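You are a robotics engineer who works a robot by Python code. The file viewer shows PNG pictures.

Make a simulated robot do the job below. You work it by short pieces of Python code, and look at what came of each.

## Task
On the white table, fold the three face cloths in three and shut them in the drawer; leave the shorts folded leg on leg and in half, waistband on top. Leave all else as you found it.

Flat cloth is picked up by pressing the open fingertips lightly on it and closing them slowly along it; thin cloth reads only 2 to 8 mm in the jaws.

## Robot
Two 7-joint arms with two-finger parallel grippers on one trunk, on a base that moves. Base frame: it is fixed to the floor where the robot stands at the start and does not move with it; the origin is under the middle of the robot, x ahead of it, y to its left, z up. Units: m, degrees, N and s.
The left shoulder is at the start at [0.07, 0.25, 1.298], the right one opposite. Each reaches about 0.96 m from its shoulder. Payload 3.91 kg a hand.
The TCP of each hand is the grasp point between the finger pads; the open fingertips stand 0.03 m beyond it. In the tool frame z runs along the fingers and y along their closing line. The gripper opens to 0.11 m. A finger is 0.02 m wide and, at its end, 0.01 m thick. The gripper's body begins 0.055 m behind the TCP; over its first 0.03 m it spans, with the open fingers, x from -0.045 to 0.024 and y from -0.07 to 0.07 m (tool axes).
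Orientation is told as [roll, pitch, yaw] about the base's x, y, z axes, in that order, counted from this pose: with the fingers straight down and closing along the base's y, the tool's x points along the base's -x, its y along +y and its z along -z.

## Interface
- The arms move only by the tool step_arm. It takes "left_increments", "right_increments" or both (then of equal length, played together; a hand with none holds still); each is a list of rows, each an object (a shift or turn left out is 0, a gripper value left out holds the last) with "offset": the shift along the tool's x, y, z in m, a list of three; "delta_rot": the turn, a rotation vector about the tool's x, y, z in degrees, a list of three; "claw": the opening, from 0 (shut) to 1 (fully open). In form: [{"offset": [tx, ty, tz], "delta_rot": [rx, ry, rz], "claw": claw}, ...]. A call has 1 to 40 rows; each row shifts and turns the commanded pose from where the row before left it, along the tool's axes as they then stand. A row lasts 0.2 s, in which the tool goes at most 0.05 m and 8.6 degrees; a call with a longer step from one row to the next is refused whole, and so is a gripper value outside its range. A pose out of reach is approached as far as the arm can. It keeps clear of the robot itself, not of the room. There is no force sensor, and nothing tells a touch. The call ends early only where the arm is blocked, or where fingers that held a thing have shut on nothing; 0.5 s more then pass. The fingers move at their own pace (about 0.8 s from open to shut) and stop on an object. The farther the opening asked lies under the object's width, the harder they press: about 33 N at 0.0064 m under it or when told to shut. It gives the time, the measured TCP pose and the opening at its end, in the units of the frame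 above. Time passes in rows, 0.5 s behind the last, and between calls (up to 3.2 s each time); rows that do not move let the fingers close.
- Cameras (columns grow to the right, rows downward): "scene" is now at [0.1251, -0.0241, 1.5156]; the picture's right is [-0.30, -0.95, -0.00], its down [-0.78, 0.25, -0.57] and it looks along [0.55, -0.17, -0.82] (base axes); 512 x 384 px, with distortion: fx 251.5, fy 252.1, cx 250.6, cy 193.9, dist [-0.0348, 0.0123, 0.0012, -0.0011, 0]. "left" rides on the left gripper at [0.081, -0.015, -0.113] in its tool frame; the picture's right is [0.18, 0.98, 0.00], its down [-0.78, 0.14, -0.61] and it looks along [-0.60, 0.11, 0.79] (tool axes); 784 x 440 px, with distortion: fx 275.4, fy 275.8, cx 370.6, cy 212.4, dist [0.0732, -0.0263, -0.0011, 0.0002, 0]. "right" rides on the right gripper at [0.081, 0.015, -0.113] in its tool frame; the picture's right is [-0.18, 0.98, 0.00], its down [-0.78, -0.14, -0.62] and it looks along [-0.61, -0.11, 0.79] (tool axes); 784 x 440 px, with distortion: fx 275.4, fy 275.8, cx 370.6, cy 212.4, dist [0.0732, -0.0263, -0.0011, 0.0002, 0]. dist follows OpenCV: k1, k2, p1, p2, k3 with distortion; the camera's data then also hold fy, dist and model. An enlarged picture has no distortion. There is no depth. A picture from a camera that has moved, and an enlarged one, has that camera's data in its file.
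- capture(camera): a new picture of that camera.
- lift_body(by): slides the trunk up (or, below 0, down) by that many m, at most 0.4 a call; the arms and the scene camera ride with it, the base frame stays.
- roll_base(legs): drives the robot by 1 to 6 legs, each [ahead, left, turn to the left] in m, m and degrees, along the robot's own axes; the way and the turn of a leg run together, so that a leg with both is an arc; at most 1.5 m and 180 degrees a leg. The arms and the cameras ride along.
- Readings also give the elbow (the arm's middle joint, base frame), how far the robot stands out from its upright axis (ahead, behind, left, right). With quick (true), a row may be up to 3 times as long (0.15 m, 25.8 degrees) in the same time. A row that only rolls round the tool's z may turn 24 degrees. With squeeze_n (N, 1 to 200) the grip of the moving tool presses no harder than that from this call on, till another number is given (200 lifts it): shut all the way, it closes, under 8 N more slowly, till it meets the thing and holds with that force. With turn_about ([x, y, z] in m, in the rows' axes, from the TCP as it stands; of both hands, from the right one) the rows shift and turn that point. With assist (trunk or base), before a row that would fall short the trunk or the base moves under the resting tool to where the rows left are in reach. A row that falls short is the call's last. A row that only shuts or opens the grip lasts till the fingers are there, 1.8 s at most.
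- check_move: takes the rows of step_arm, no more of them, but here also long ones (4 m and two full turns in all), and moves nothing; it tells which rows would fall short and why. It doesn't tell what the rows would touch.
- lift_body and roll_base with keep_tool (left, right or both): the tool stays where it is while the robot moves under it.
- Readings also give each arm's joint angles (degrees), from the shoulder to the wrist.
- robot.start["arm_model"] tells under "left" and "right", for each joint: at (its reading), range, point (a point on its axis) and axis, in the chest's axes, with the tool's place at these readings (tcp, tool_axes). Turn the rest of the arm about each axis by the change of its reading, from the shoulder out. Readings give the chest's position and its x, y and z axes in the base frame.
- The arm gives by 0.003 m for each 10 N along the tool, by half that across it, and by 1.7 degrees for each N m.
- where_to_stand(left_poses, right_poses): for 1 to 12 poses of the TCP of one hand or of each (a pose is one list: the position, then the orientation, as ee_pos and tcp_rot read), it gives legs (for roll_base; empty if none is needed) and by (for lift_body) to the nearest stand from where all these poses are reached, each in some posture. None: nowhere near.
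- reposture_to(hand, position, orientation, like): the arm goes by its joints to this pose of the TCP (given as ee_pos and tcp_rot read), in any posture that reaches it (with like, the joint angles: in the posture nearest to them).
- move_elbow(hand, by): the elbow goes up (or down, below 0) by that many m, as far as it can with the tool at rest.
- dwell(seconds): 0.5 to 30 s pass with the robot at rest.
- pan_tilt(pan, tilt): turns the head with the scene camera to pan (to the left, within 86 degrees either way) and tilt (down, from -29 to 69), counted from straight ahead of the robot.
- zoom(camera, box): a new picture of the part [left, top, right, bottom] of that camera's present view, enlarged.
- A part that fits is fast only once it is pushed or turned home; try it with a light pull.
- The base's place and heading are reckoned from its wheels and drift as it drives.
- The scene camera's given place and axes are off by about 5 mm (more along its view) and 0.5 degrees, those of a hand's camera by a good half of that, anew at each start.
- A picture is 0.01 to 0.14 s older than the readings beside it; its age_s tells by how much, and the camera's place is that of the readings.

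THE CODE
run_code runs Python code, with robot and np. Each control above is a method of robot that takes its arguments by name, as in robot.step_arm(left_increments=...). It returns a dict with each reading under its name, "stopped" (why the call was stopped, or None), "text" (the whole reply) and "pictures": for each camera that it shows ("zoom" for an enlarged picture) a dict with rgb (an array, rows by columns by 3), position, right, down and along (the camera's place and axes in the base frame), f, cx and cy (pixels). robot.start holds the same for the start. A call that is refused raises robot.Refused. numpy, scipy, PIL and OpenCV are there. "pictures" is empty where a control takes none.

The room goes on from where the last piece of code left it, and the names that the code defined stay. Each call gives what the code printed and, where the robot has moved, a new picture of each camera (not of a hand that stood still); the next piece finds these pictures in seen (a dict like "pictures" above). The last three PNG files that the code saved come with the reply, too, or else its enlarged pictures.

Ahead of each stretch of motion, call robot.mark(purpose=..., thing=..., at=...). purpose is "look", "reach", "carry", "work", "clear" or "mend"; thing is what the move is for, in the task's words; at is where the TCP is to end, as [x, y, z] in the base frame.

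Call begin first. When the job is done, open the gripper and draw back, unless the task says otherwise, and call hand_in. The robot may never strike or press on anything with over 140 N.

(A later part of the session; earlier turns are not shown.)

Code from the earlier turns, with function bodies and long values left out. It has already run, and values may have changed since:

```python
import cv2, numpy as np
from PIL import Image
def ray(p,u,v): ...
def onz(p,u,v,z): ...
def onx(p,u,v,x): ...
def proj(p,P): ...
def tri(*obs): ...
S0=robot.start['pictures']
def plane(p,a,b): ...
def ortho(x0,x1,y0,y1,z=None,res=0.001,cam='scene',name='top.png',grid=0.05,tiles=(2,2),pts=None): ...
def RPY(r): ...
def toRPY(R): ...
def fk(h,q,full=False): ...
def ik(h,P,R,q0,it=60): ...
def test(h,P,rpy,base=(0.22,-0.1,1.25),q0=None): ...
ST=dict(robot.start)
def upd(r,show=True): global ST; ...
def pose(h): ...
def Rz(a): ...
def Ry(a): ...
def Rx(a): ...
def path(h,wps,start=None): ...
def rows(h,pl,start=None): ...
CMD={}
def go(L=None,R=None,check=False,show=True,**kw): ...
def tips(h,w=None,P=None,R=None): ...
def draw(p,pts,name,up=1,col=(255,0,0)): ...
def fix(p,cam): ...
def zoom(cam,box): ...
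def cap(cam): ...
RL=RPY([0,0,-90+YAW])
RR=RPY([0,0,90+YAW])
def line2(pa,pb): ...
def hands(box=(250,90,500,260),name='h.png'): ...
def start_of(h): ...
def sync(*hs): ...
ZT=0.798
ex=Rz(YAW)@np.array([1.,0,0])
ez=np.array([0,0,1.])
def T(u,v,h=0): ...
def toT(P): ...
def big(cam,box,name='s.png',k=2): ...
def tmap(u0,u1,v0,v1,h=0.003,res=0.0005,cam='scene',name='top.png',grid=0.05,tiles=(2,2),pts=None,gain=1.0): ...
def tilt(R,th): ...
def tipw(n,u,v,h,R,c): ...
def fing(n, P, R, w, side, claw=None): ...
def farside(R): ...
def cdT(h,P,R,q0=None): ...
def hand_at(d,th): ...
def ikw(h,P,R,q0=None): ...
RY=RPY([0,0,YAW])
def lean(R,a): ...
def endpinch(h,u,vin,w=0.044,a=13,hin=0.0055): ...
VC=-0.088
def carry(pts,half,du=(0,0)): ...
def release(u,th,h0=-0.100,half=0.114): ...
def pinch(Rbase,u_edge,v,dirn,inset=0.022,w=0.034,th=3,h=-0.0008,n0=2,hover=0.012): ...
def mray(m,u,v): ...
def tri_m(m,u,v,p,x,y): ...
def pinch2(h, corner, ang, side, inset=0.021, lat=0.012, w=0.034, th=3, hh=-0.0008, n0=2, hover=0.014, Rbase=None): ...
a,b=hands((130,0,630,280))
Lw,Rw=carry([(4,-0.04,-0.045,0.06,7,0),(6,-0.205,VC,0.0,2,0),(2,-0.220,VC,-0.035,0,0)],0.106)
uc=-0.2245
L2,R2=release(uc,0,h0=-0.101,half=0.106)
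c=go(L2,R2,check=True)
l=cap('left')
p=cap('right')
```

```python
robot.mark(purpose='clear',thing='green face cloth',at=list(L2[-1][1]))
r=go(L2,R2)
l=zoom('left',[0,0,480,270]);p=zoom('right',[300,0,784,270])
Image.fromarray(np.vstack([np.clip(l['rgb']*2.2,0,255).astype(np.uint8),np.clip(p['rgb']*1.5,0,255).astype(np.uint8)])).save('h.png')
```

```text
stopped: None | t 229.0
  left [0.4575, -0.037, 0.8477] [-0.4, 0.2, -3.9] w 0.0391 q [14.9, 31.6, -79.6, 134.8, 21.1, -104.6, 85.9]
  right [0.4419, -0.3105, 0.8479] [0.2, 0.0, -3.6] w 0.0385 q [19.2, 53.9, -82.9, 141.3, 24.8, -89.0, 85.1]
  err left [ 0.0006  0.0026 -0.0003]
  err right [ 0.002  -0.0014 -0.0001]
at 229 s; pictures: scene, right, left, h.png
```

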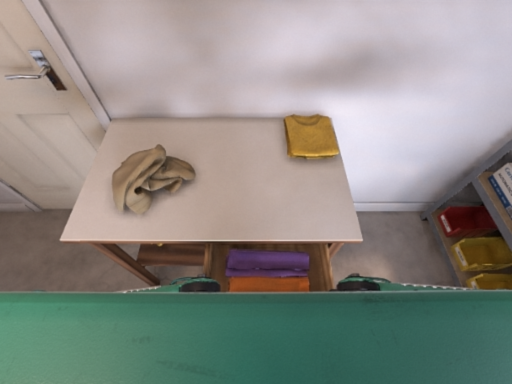

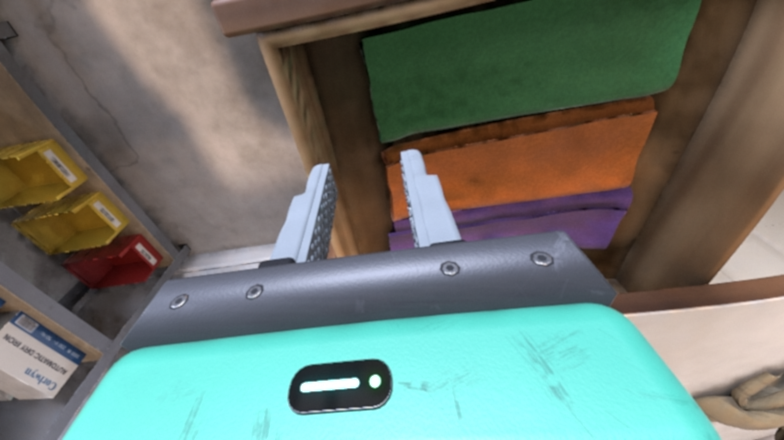

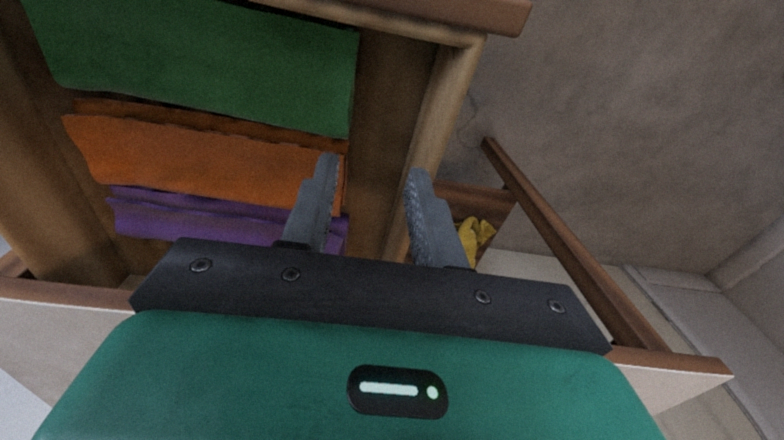

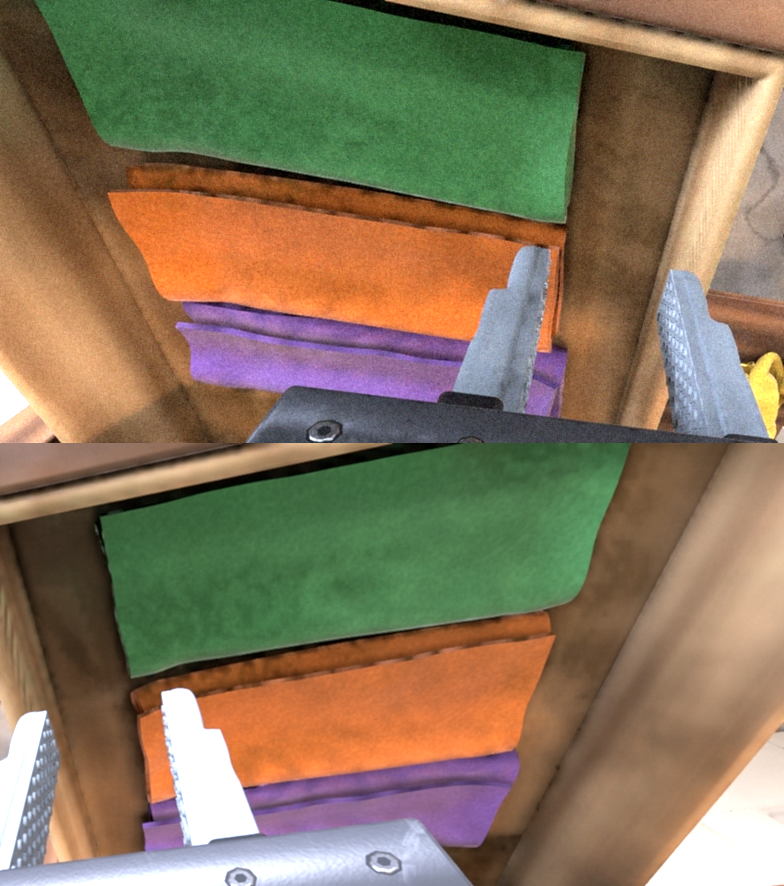

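```python
print('green far-left',toT(tri((l,566,222),(p,578,600-443))[0]),'far-right',toT(tri((l,108,145),(p,133,677-443))[0]))
print('green near-left',toT(onz(l,584,52,ZT-0.102)),'near-right',toT(onz(p,103,517-443,ZT-0.102)))
print('orange flap corners',toT(tri((l,109,193),(p,140,716-443))[0]))
BARo=T(-0.0254-0.312,-0.087,-0.0795)
Rh=tilt(RR,-20)
PHo=BARo-0.016*Rh[:,2]
Rw=[tipw(6,-0.24,-0.19,0.012,Rz(42)@tilt(RY,0),0.28),tipw(6,-0.315,-0.11,0.0,tilt(RR,-12),0.24),(2,PHo+0.07*ez-0.008*ex,tilt(RR,-16),0.22),(4,PHo,Rh,0.22)]
Lw=[tipw(8,-0.10,0.20,0.08,Rz(-45)@RY,0.35),tipw(10,-0.03,0.36,0.12,RL,0.4)]
c=go(Lw,Rw,check=True)
for P,Rr,cc in path('right',Rw,CMD['right']): print(toT(P+0.03*Rr[:,2]),end='')
```

```text
green far-left [-0.1838  0.0309 -0.091 ] far-right [-0.1831 -0.2125 -0.0925]
green near-left [-0.2695  0.0287 -0.102 ] near-right [-0.2631 -0.2149 -0.102 ]
orange flap corners [-0.1623 -0.2119 -0.0805]
maxstep 0.028 8.2 every row is in reach
[-0.2156 -0.2206  0.019 ][-0.2183 -0.2165  0.0178][-0.2225 -0.2112  0.0165][-0.2277 -0.2048  0.0151][-0.2336 -0.1976  0.0136][-0.24  -0.19   0.012][-0.2475 -0.1807  0.0105][-0.2584 -0.1684  0.0091][-0.2716 -0.154   0.0077][-0.2862 -0.1387  0.0058][-0.301  -0.1237  0.0033][-0.315 -0.11   0.   ][-0.3324 -0.0954 -0.0092][-0.3426 -0.087  -0.0233][-0.342  -0.087  -0.0379][-0.3406 -0.087  -0.0543][-0.3377 -0.087  -0.0726][-0.3326 -0.087  -0.0927]
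at 229 s; pictures: scene
```

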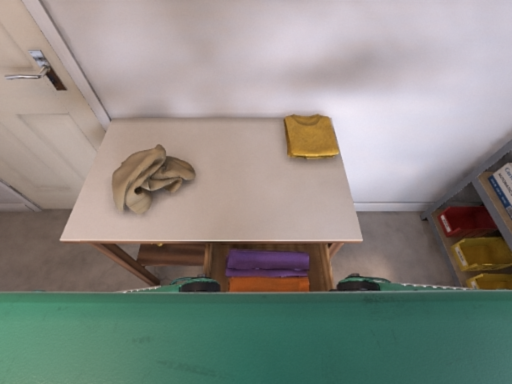

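```python
BARo=T(-0.3373,-0.087,-0.078)
PHo=BARo-0.016*Rh[:,2]
Rw=[tipw(6,-0.24,-0.19,0.012,Rz(42)@tilt(RY,0),0.28),tipw(6,-0.315,-0.11,0.0,tilt(RR,-12),0.24),(2,PHo+0.07*ez-0.008*ex,tilt(RR,-16),0.22),(4,PHo,Rh,0.22)]
Lw=[tipw(8,-0.12,0.20,0.08,Rz(-45)@RY,0.35),tipw(10,-0.07,0.38,0.12,RL,0.4)]
robot.mark(purpose='reach',thing='drawer',at=list(PHo))
r=go(Lw,Rw)
b=big('right',[250,90,500,260],name='b.png',k=1)
```

```text
stopped: None | t 234.1
  left [0.6241, 0.2868, 0.9455] [-0.1, -0.2, -93.7] w 0.0451 q [40.4, 88.6, -71.0, 131.4, 68.0, -68.2, -43.3]
  right [0.3219, -0.1673, 0.7343] [-20.2, 0.0, 86.4] w 0.0255 q [22.8, 19.1, -126.5, 117.3, -9.3, -100.1, 33.0]
  err left [ 0.0021  0.0032 -0.0025]
  err right [ 0.0015 -0.002  -0.0007]
at 234 s; pictures: scene, right, left, b.png
```

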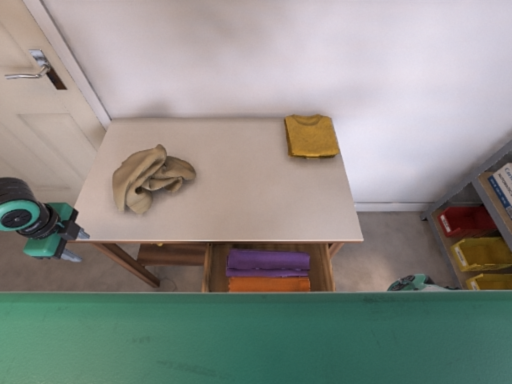

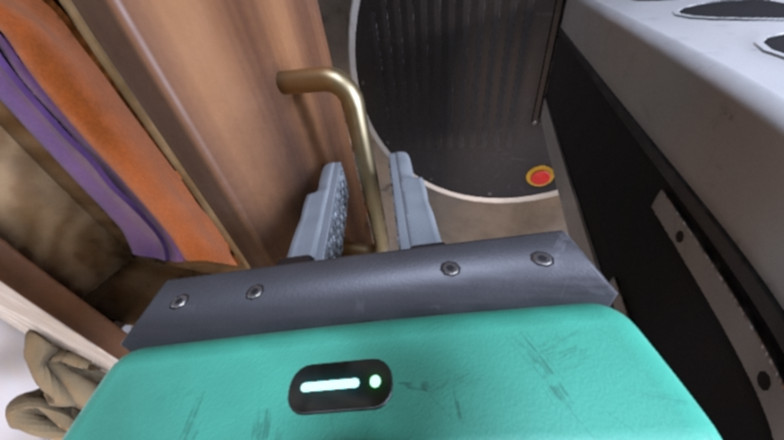

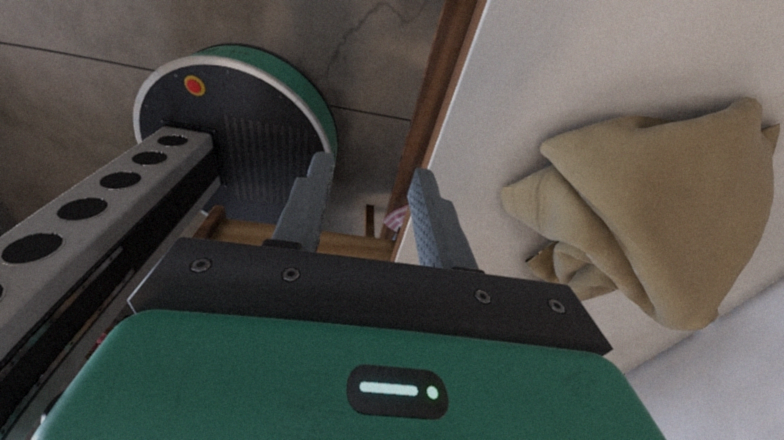

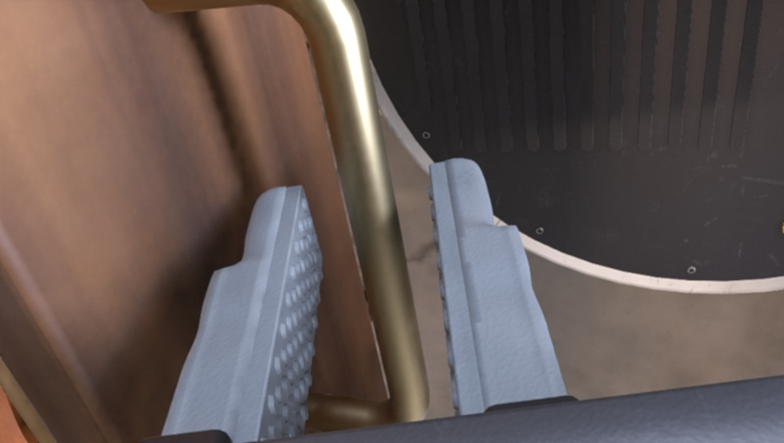

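```python
def hand_in_at(d,th):
    R=tilt(RR,th);return BARo+(0.315-d)*ex-0.016*R[:,2],R
robot.mark(purpose='work',thing='drawer',at=list(hand_in_at(0,-40)[0]))
r=go(None,[(1,None,None,0),(1,None,None,0),(3,*hand_in_at(0.29,-24),0),(7,*hand_in_at(0.17,-36),0),(3,*hand_in_at(0.135,-40),0)])
s=big('scene',[190,205,350,300])
```

```text
stopped: None | t 237.8
  left [0.6238, 0.2865, 0.9456] [-0.1, -0.2, -93.7] w 0.0451 q [40.4, 88.6, -71.0, 131.4, 67.9, -68.1, -43.3]
  right [0.493, -0.1776, 0.7313] [-39.4, 0.1, 86.8] w 0.0098 q [32.7, 22.2, -120.3, 112.1, -17.1, -95.6, 27.1]
  err right [-0.0023 -0.0013 -0.001 ]
at 238 s; pictures: scene, right, s.png
```

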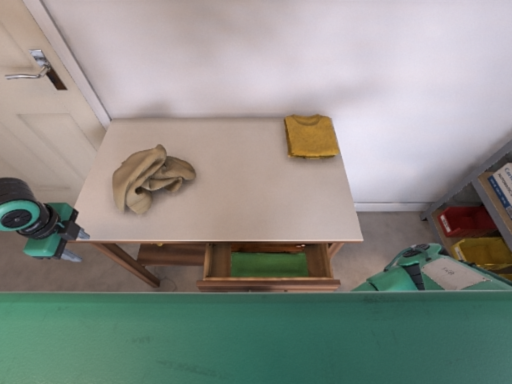

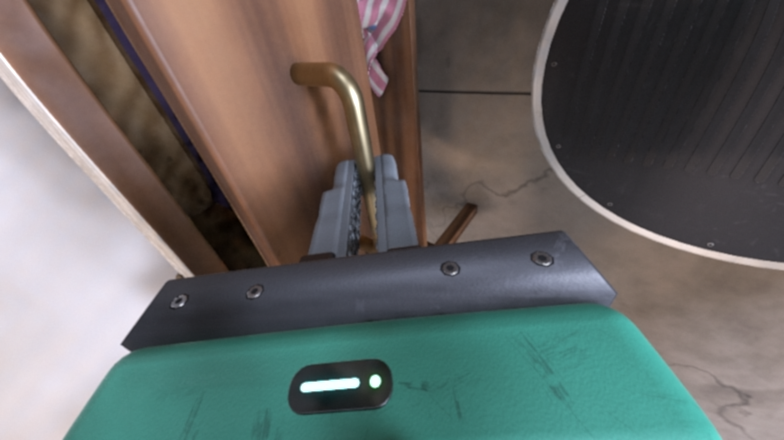

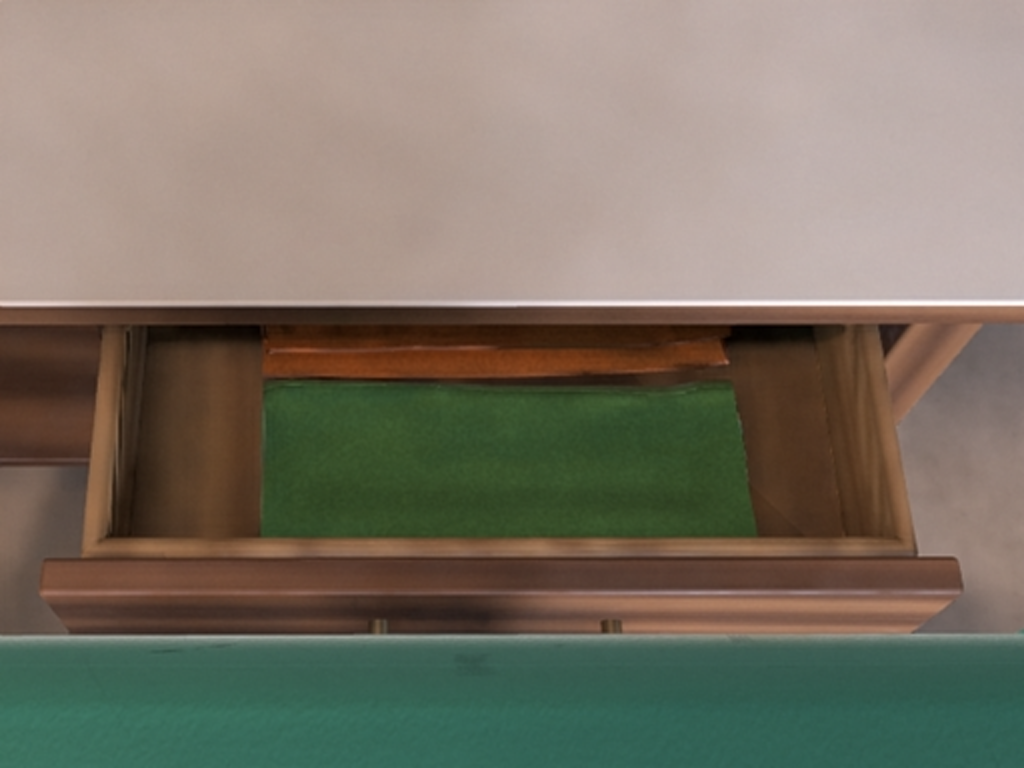

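```python
r=go(None,[(6,*hand_in_at(0.02,-40),0),(3,*hand_in_at(-0.005,-40),0)])
print(toT(pose('right')[0]+0.016*pose('right')[1][:,2]))
```

```text
stopped: None | t 240.0
  left [0.6227, 0.2865, 0.9462] [0.0, -0.2, -93.7] w 0.0451 q [40.3, 88.6, -71.1, 131.4, 67.9, -68.1, -43.3]
  right [0.6283, -0.1864, 0.7311] [-39.3, 0.2, 86.9] w 0.0097 q [43.4, 23.8, -113.9, 105.7, -5.7, -82.1, 22.2]
  err right [-0.0067 -0.0013 -0.0012]
[-0.0241 -0.0887 -0.0793]
at 240 s; pictures: scene, right
```

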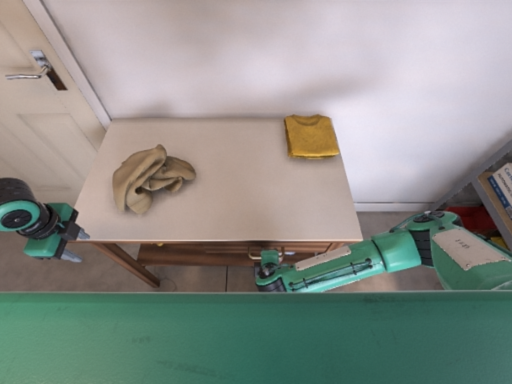

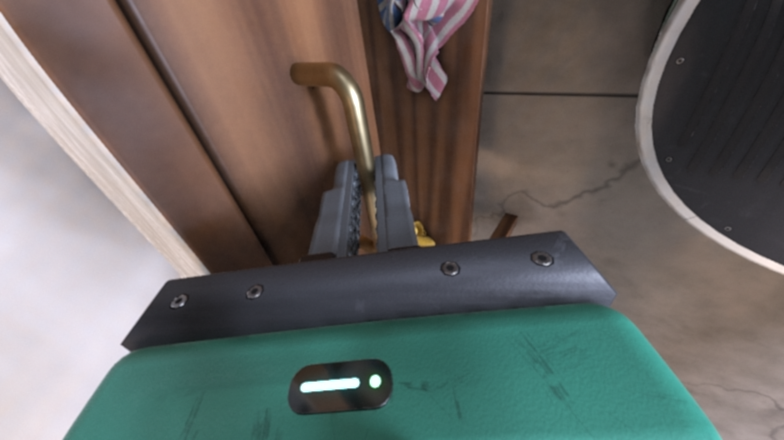

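```python
P0,Rh=hand_in_at(0.001,-40)
Rw=[(2,P0,Rh,0.24),(3,P0-0.065*Rh[:,2]-0.004*ex,Rh,0.26),tipw(7,-0.07,-0.26,0.12,RR,0.4)]
robot.mark(purpose='clear',thing='drawer',at=list(Rw[-1][1]))
r=go(None,Rw)
s=big('scene',[195,228,335,290],k=2)
print('post feet, bar',toT(onz(s,639,299,ZT-0.0832)),toT(onz(s,520,372,ZT-0.080)))
g=big('scene',[100,135,210,218],name='g.png')
l=big('left',[470,70,784,350],name='l.png',k=2)
```

```text
stopped: None | t 243.0
  left [0.6242, 0.2863, 0.9456] [-0.1, -0.2, -93.7] w 0.0451 q [40.4, 88.8, -71.0, 131.5, 68.0, -68.1, -43.3]
  right [0.5835, -0.3562, 0.9479] [-0.2, -0.1, 86.7] w 0.0447 q [64.9, 60.5, -96.2, 138.4, 60.2, -81.0, -9.3]
  err right [ 0.0017 -0.0011 -0.0001]
post feet, bar [ 0.0091 -0.1422 -0.0832] [-0.0257 -0.0867 -0.08  ]
at 243 s; pictures: scene, right, s.png, g.png, l.png
```

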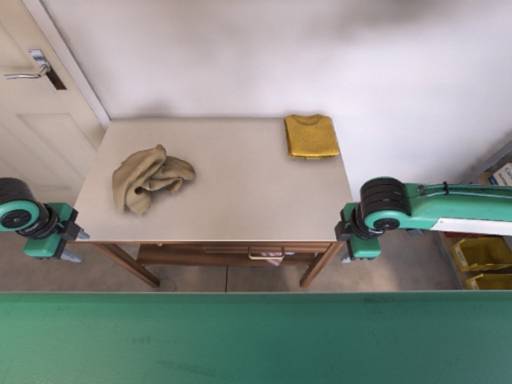

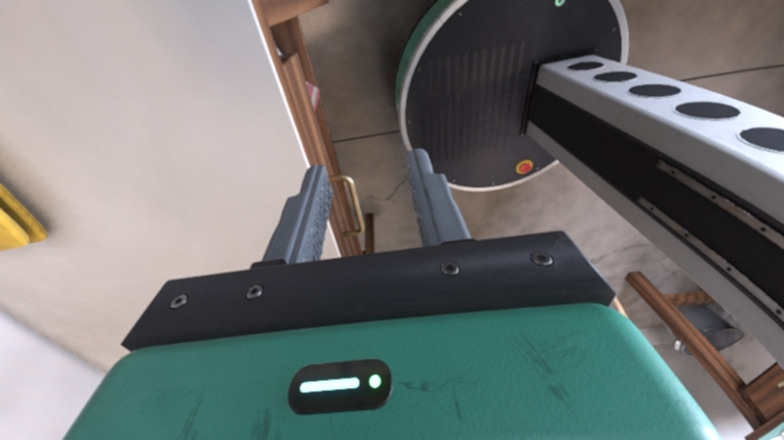

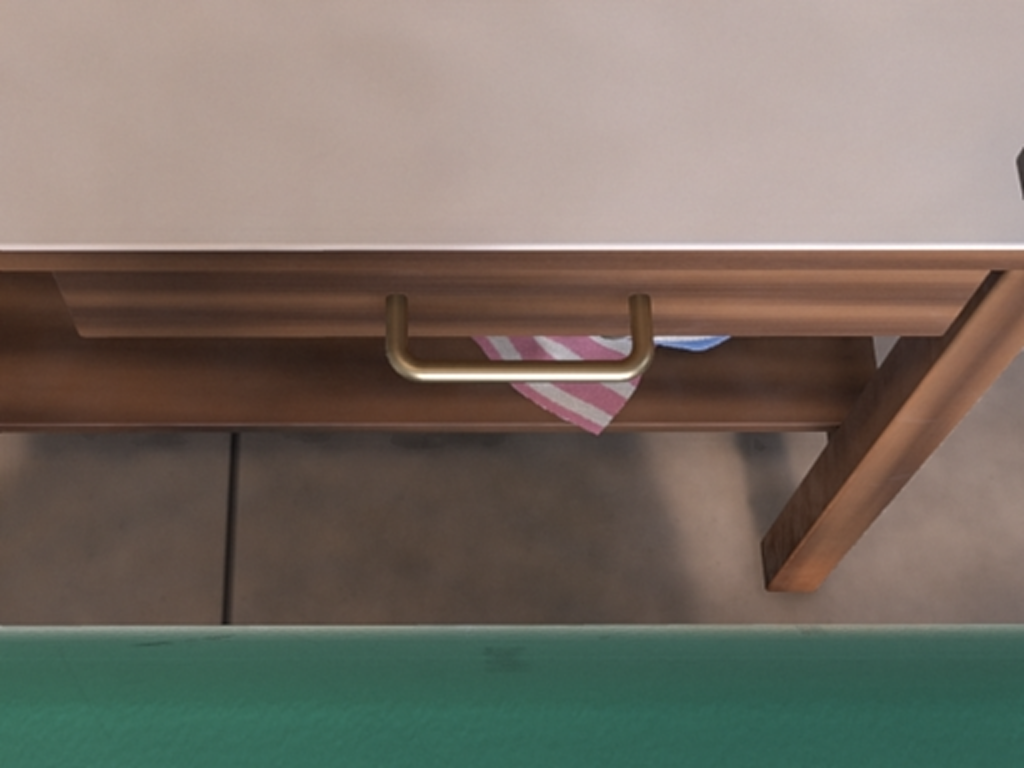

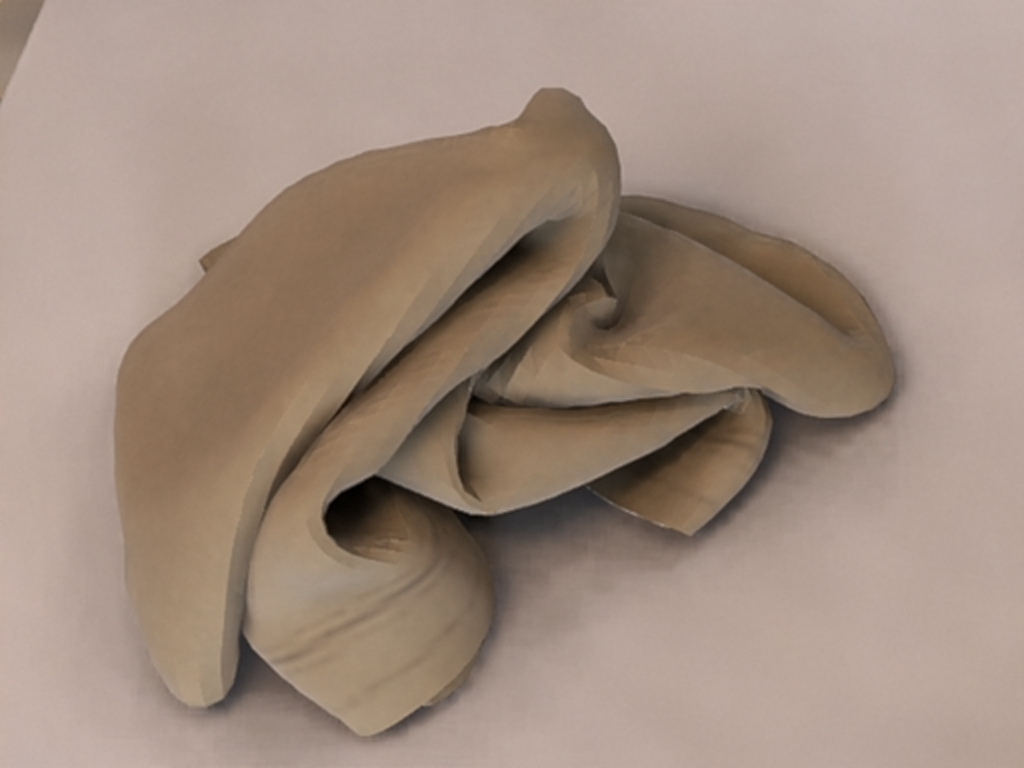

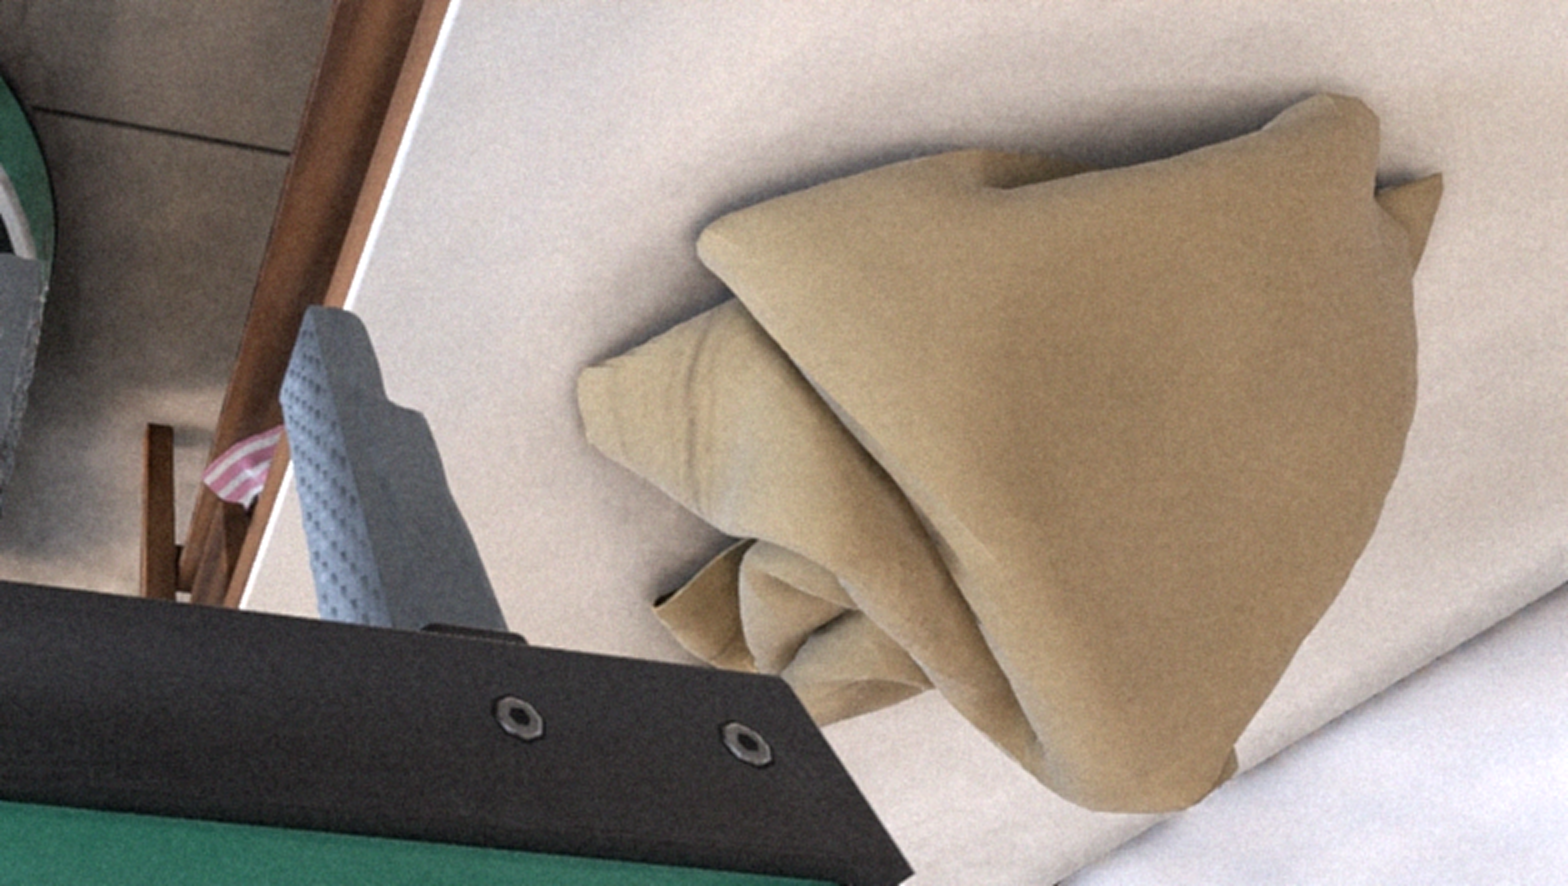

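```python
print('leg at left',onz(S0['left'],735,103,0.0),'elbow',ST['left_elbow'],ST['stands out'],ST['robot x, y, heading'])
p=S0['left']
print('wall/floor',onz(p,665,300,0.0),onz(p,780,210,0.0),onz(p,590,285,0))
print('base in T',toT([ST['robot x, y, heading'][0],ST['robot x, y, heading'][1],0]))
m=tmap(-0.05,0.58,0.0,0.62,res=0.0007,h=0.01)
```

```text
leg at left [0.4181 1.2519 0.    ] elbow [0.3899, 0.537, 1.2809] [0.4, 0.29, 0.72, 0.66] [0.2576, -0.1065, -3.5]
wall/floor [1.3842 1.863  0.    ] [0.7556 1.8665 0.    ] [1.3401 1.3883 0.    ]
base in T [-0.4092 -0.0323 -0.798 ]
at 243 s; pictures: top.png
```

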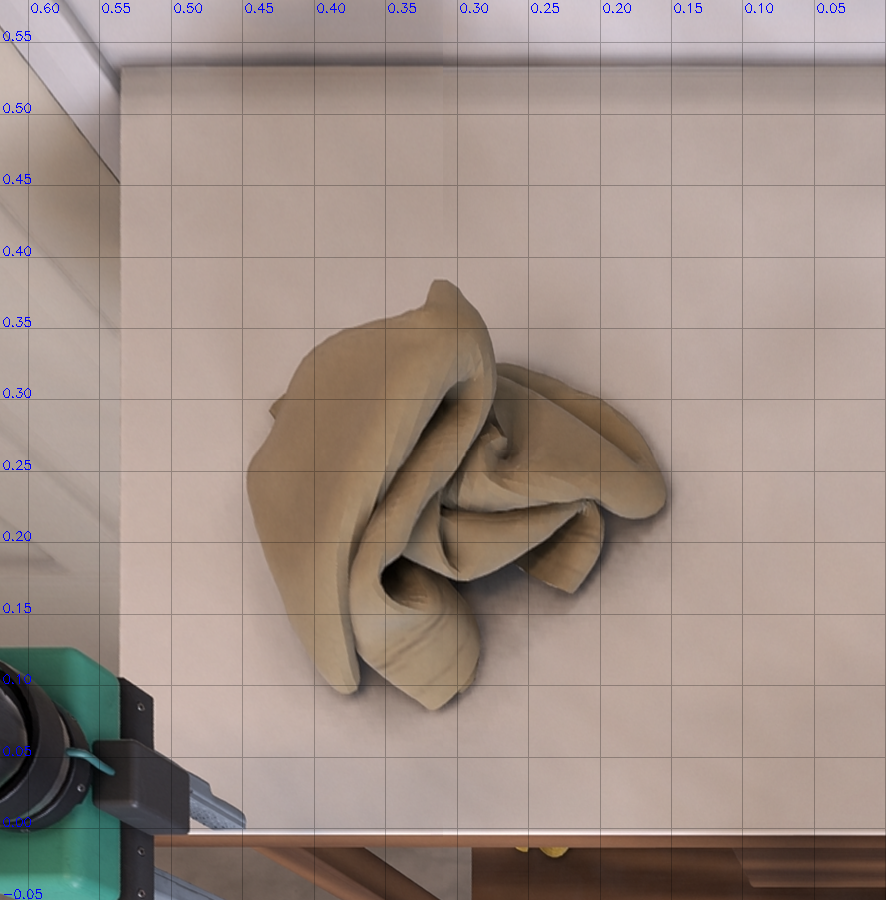

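```python
robot.mark(purpose='reach',thing='shorts',at=list(T(0.02,0.60,0.15)))
before={h:pose(h) for h in('left','right')};cmd0=dict(CMD)
r=upd(robot.roll_base(legs=[[0.09,0.225,0]]))
print(ST['robot x, y, heading'],ST['chest position'])
sync()
m=tmap(-0.05,0.60,-0.42,0.60,res=0.001,h=0.0,tiles=(2,3))
g=big('scene',[180,150,300,240],name='g.png')
```

```text
stopped: None | t 245.2
  left [0.7291, 0.512, 0.9452] [-0.1, -0.3, -93.4] w 0.0451 q [40.3, 88.8, -71.0, 131.5, 68.0, -68.0, -43.3]
  right [0.6921, -0.1304, 0.9478] [-0.2, 0.0, 86.9] w 0.0447 q [64.8, 60.4, -96.2, 138.4, 60.1, -81.1, -9.2]
[0.3667, 0.1188, -3.5] [0.3677, 0.1195, 1.2979]
at 245 s; pictures: scene, right, left, top.png, g.png
```

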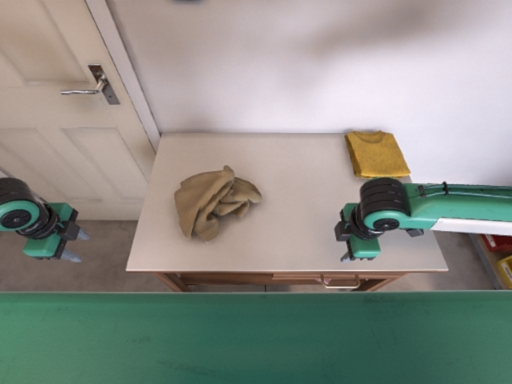

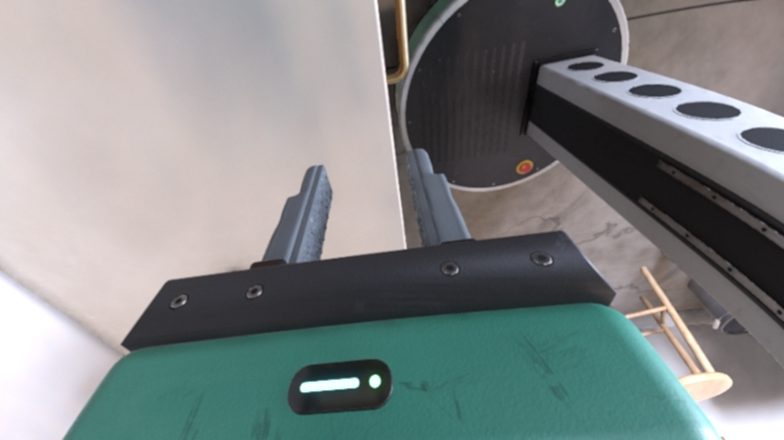

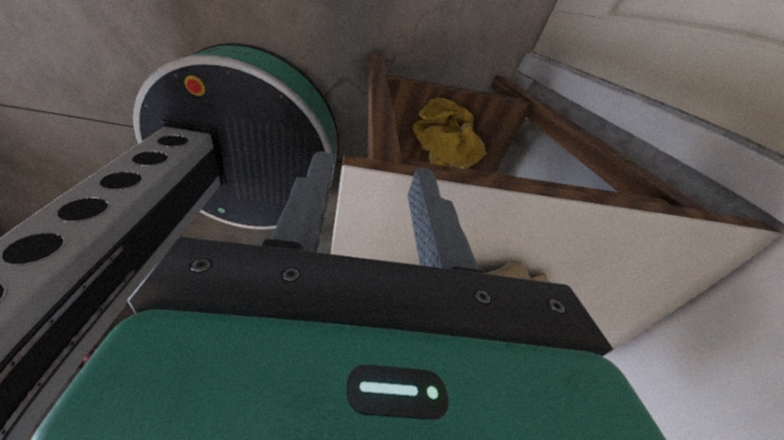

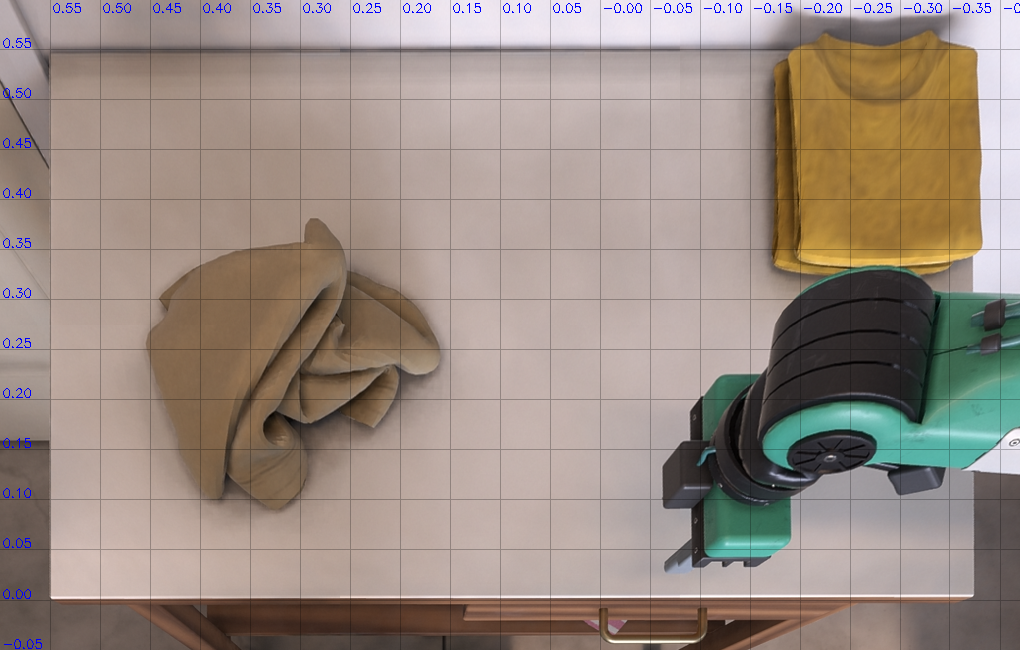

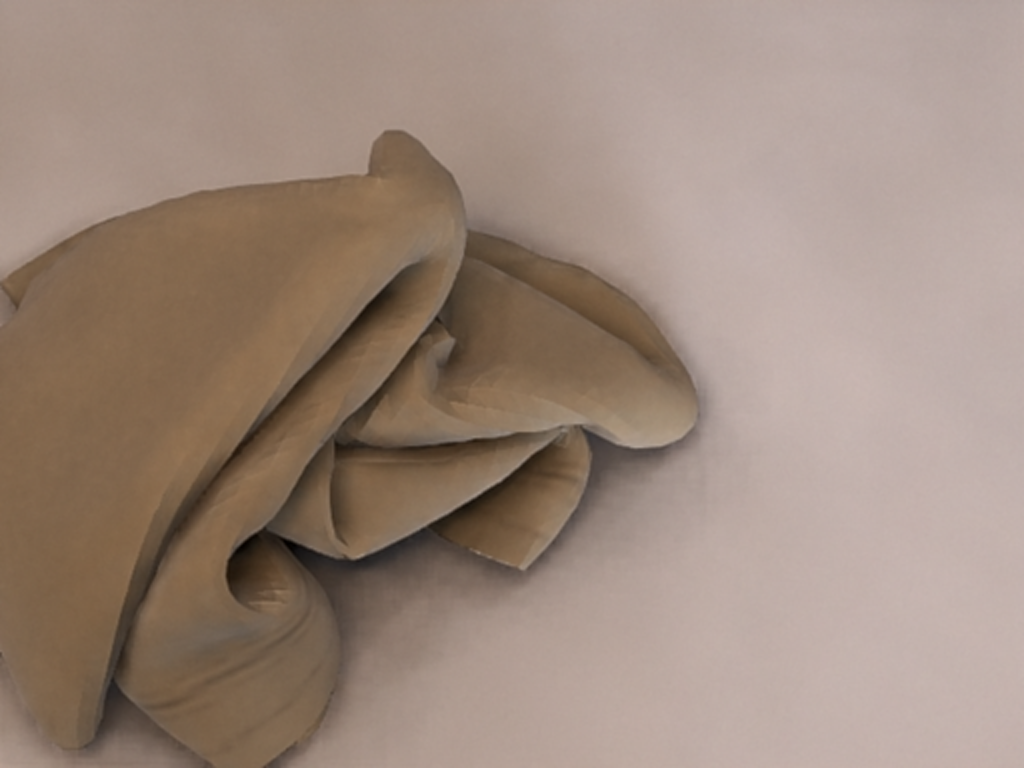

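```python
def enh(im,k=2.5):
    g=cv2.cvtColor(im,cv2.COLOR_RGB2LAB);cl=cv2.createCLAHE(clipLimit=k,tileGridSize=(4,4));g[...,0]=cl.apply(g[...,0]);return cv2.cvtColor(g,cv2.COLOR_LAB2RGB)
g1=big('scene',[183,200,243,245],name='g1.png');Image.fromarray(enh(g1['rgb'])).save('g1.png')
g2=big('scene',[210,183,270,228],name='g2.png');Image.fromarray(enh(g2['rgb'])).save('g2.png')
g3=big('scene',[165,158,245,218],name='g3.png');Image.fromarray(enh(g3['rgb'])).save('g3.png')
```

```text
at 245 s; pictures: g1.png, g2.png, g3.png
```

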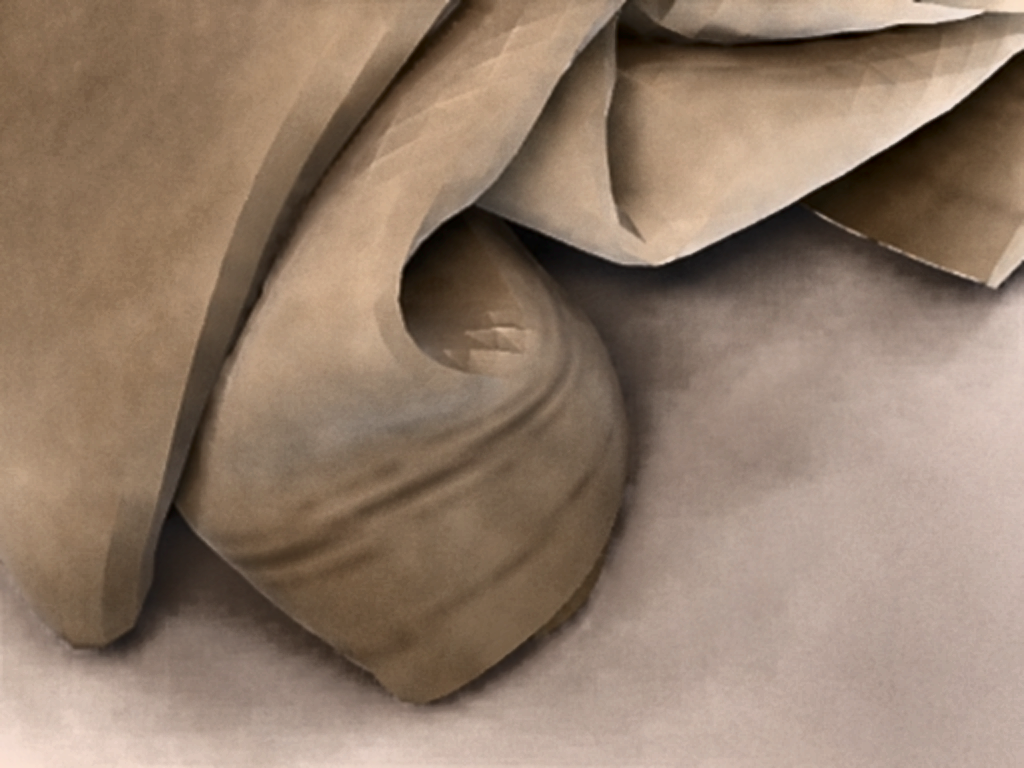

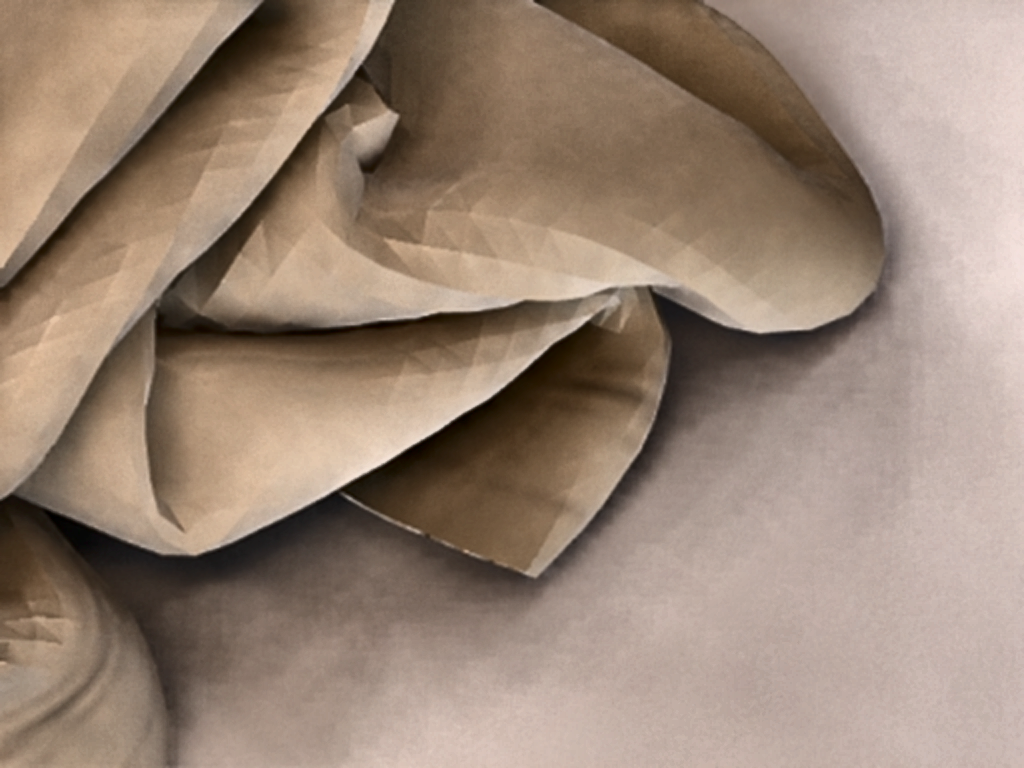

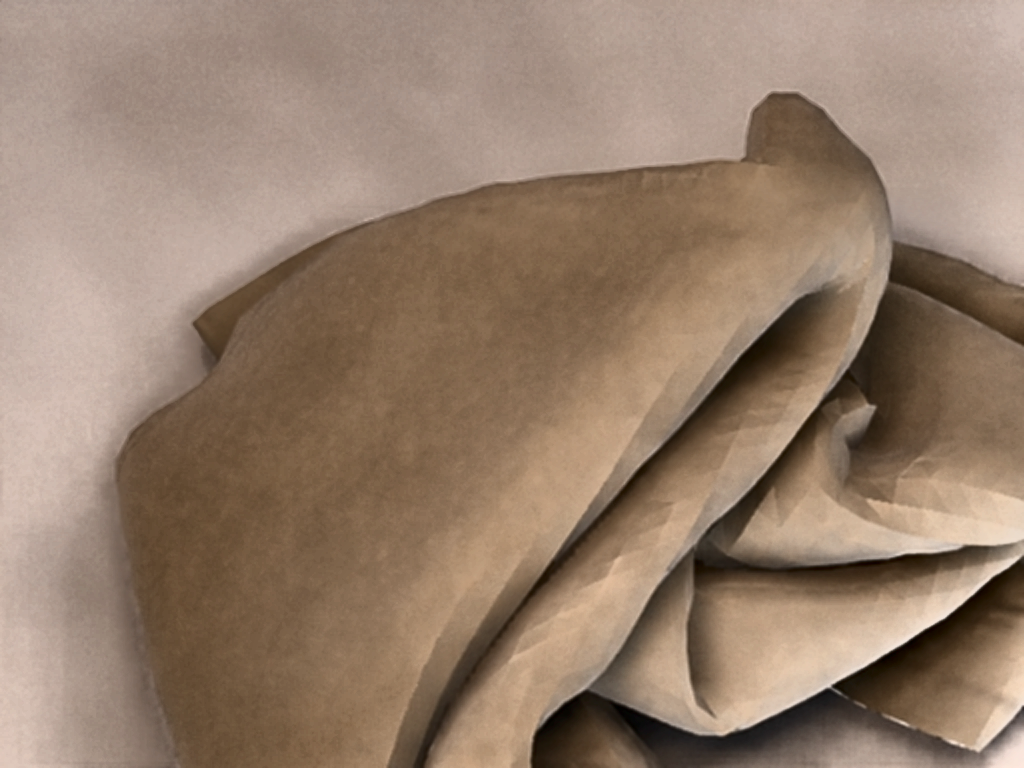

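```python
Lw=[tipw(9,0.090,0.322,0.065,Rz(42)@RL,0.33)]
Rw=[tipw(9,0.13,0.13,0.075,Rz(-20)@RR,0.3)]
c=go(Lw,Rw,check=True)
if 'every row' in c['text']:
    robot.mark(purpose='reach',thing='shorts',at=list(T(0.10,0.33,0.03)))
    r=go(Lw,Rw)
    a=big('left',[230,30,560,260],k=2,name='a.png')
    b=cap('right')
```

```text
maxstep 0.034 4.6 every row is in reach
stopped: None | t 247.6
  left [0.7769, 0.2149, 0.8933] [0.0, -0.1, -51.7] w 0.0361 q [41.7, 36.6, -72.0, 120.8, 50.7, -96.7, 27.1]
  right [0.8044, 0.0207, 0.9035] [0.0, -0.3, 66.5] w 0.0346 q [62.6, 30.8, -91.3, 113.2, 62.0, -85.1, 14.0]
  err left [-0.0011 -0.0008  0.0003]
  err right [-0.0015 -0.0009  0.0005]
at 248 s; pictures: scene, right, left, a.png
```

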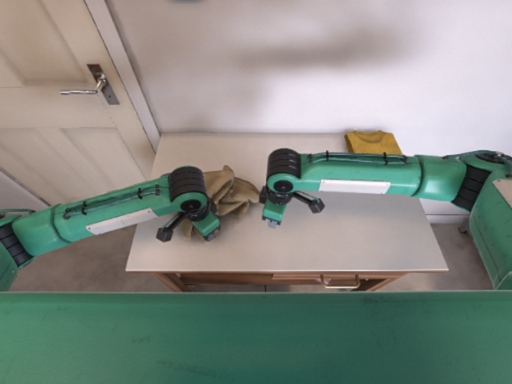

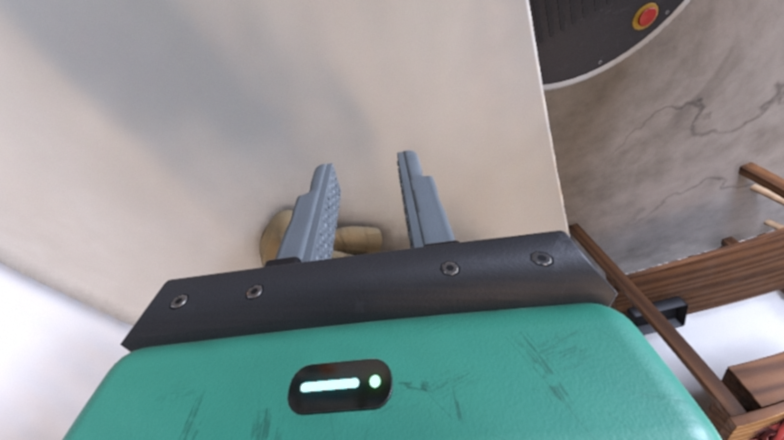

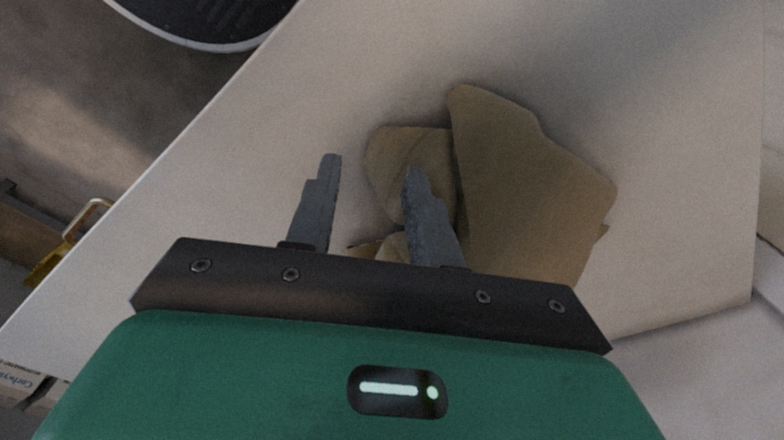

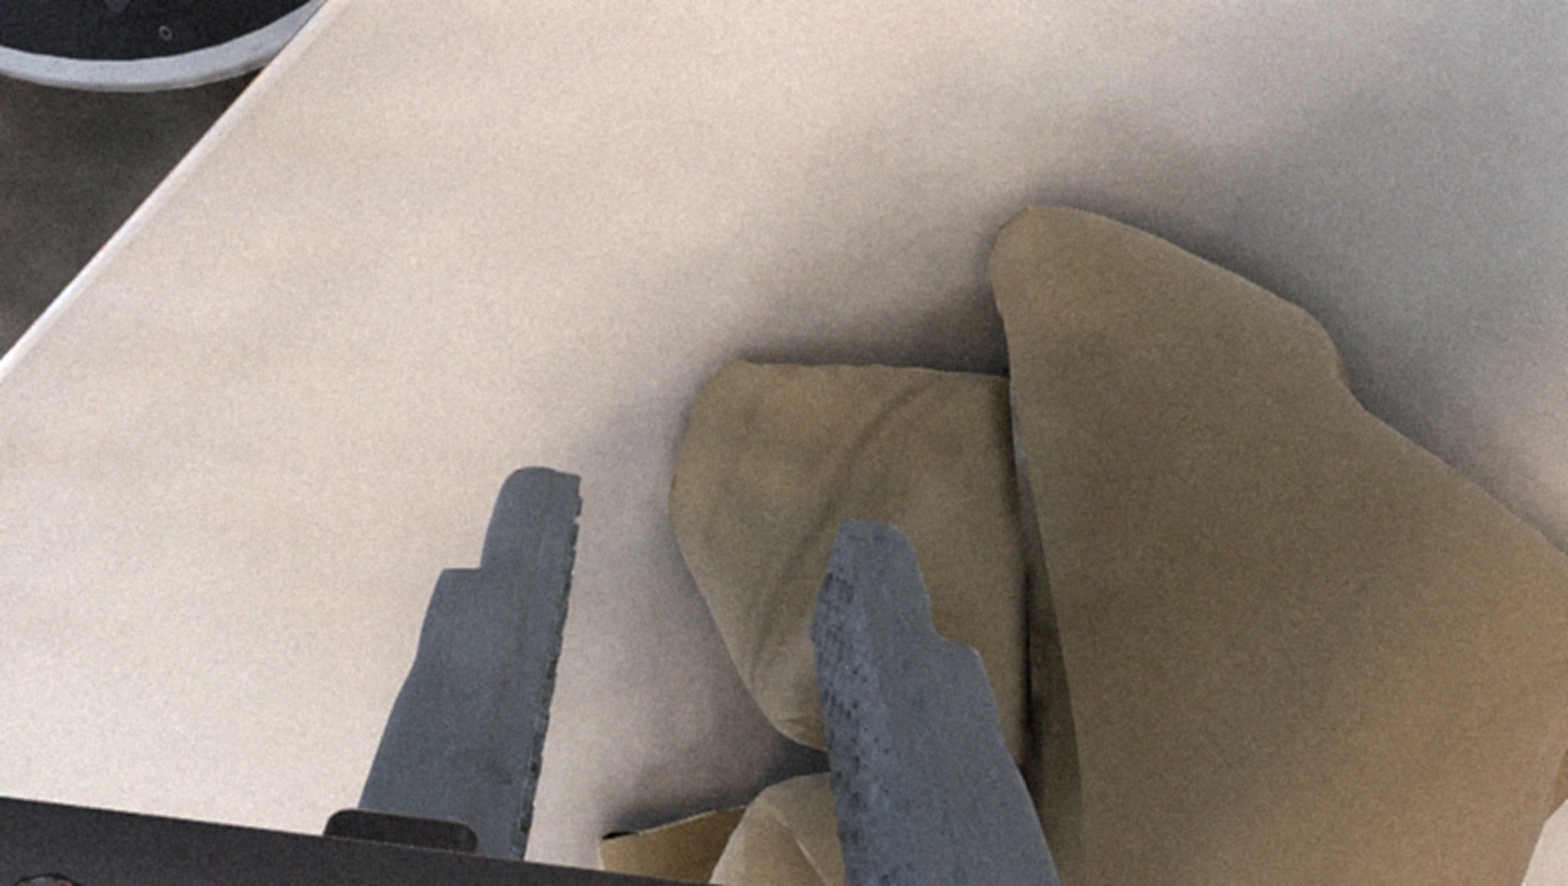

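```python
X,e=tri((g2,535,575),(a,601,838));K1=toT(X);print(K1,e)
X,e=tri((g2,195,553),(a,775,785));print('overhang',toT(X),e)
Lw=[tipw(6,0.06,0.47,0.11,Rz(10)@RL,0.33)]
Rw=[(1,None,None,None),tipw(5,0.158,0.238,0.04,Rz(-22)@RR,0.28)]
robot.mark(purpose='reach',thing='shorts',at=list(T(0.185,0.232,0.03)))
r=go(Lw,Rw)
b=big('right',[220,50,520,260],k=2,name='b.png')
```

```text
[0.1704 0.2257 0.0033] [0.0005514721145606756, 0.0005514721145606023]
overhang [0.1616 0.2858 0.0298] [0.00011845467402821298, 0.0001184546740284088]
stopped: None | t 249.9
  left [0.7568, 0.3668, 0.9369] [-0.1, -0.1, -83.5] w 0.0361 q [43.9, 63.6, -70.5, 132.3, 60.4, -86.3, -14.0]
  right [0.8397, 0.1279, 0.8691] [0.0, 0.0, 64.4] w 0.0316 q [60.9, 14.0, -91.8, 95.8, 60.7, -84.3, 16.0]
  err left [-0.0006  0.0015 -0.0011]
  err right [-0.0009  0.0003  0.0011]
at 250 s; pictures: scene, right, left, b.png
```

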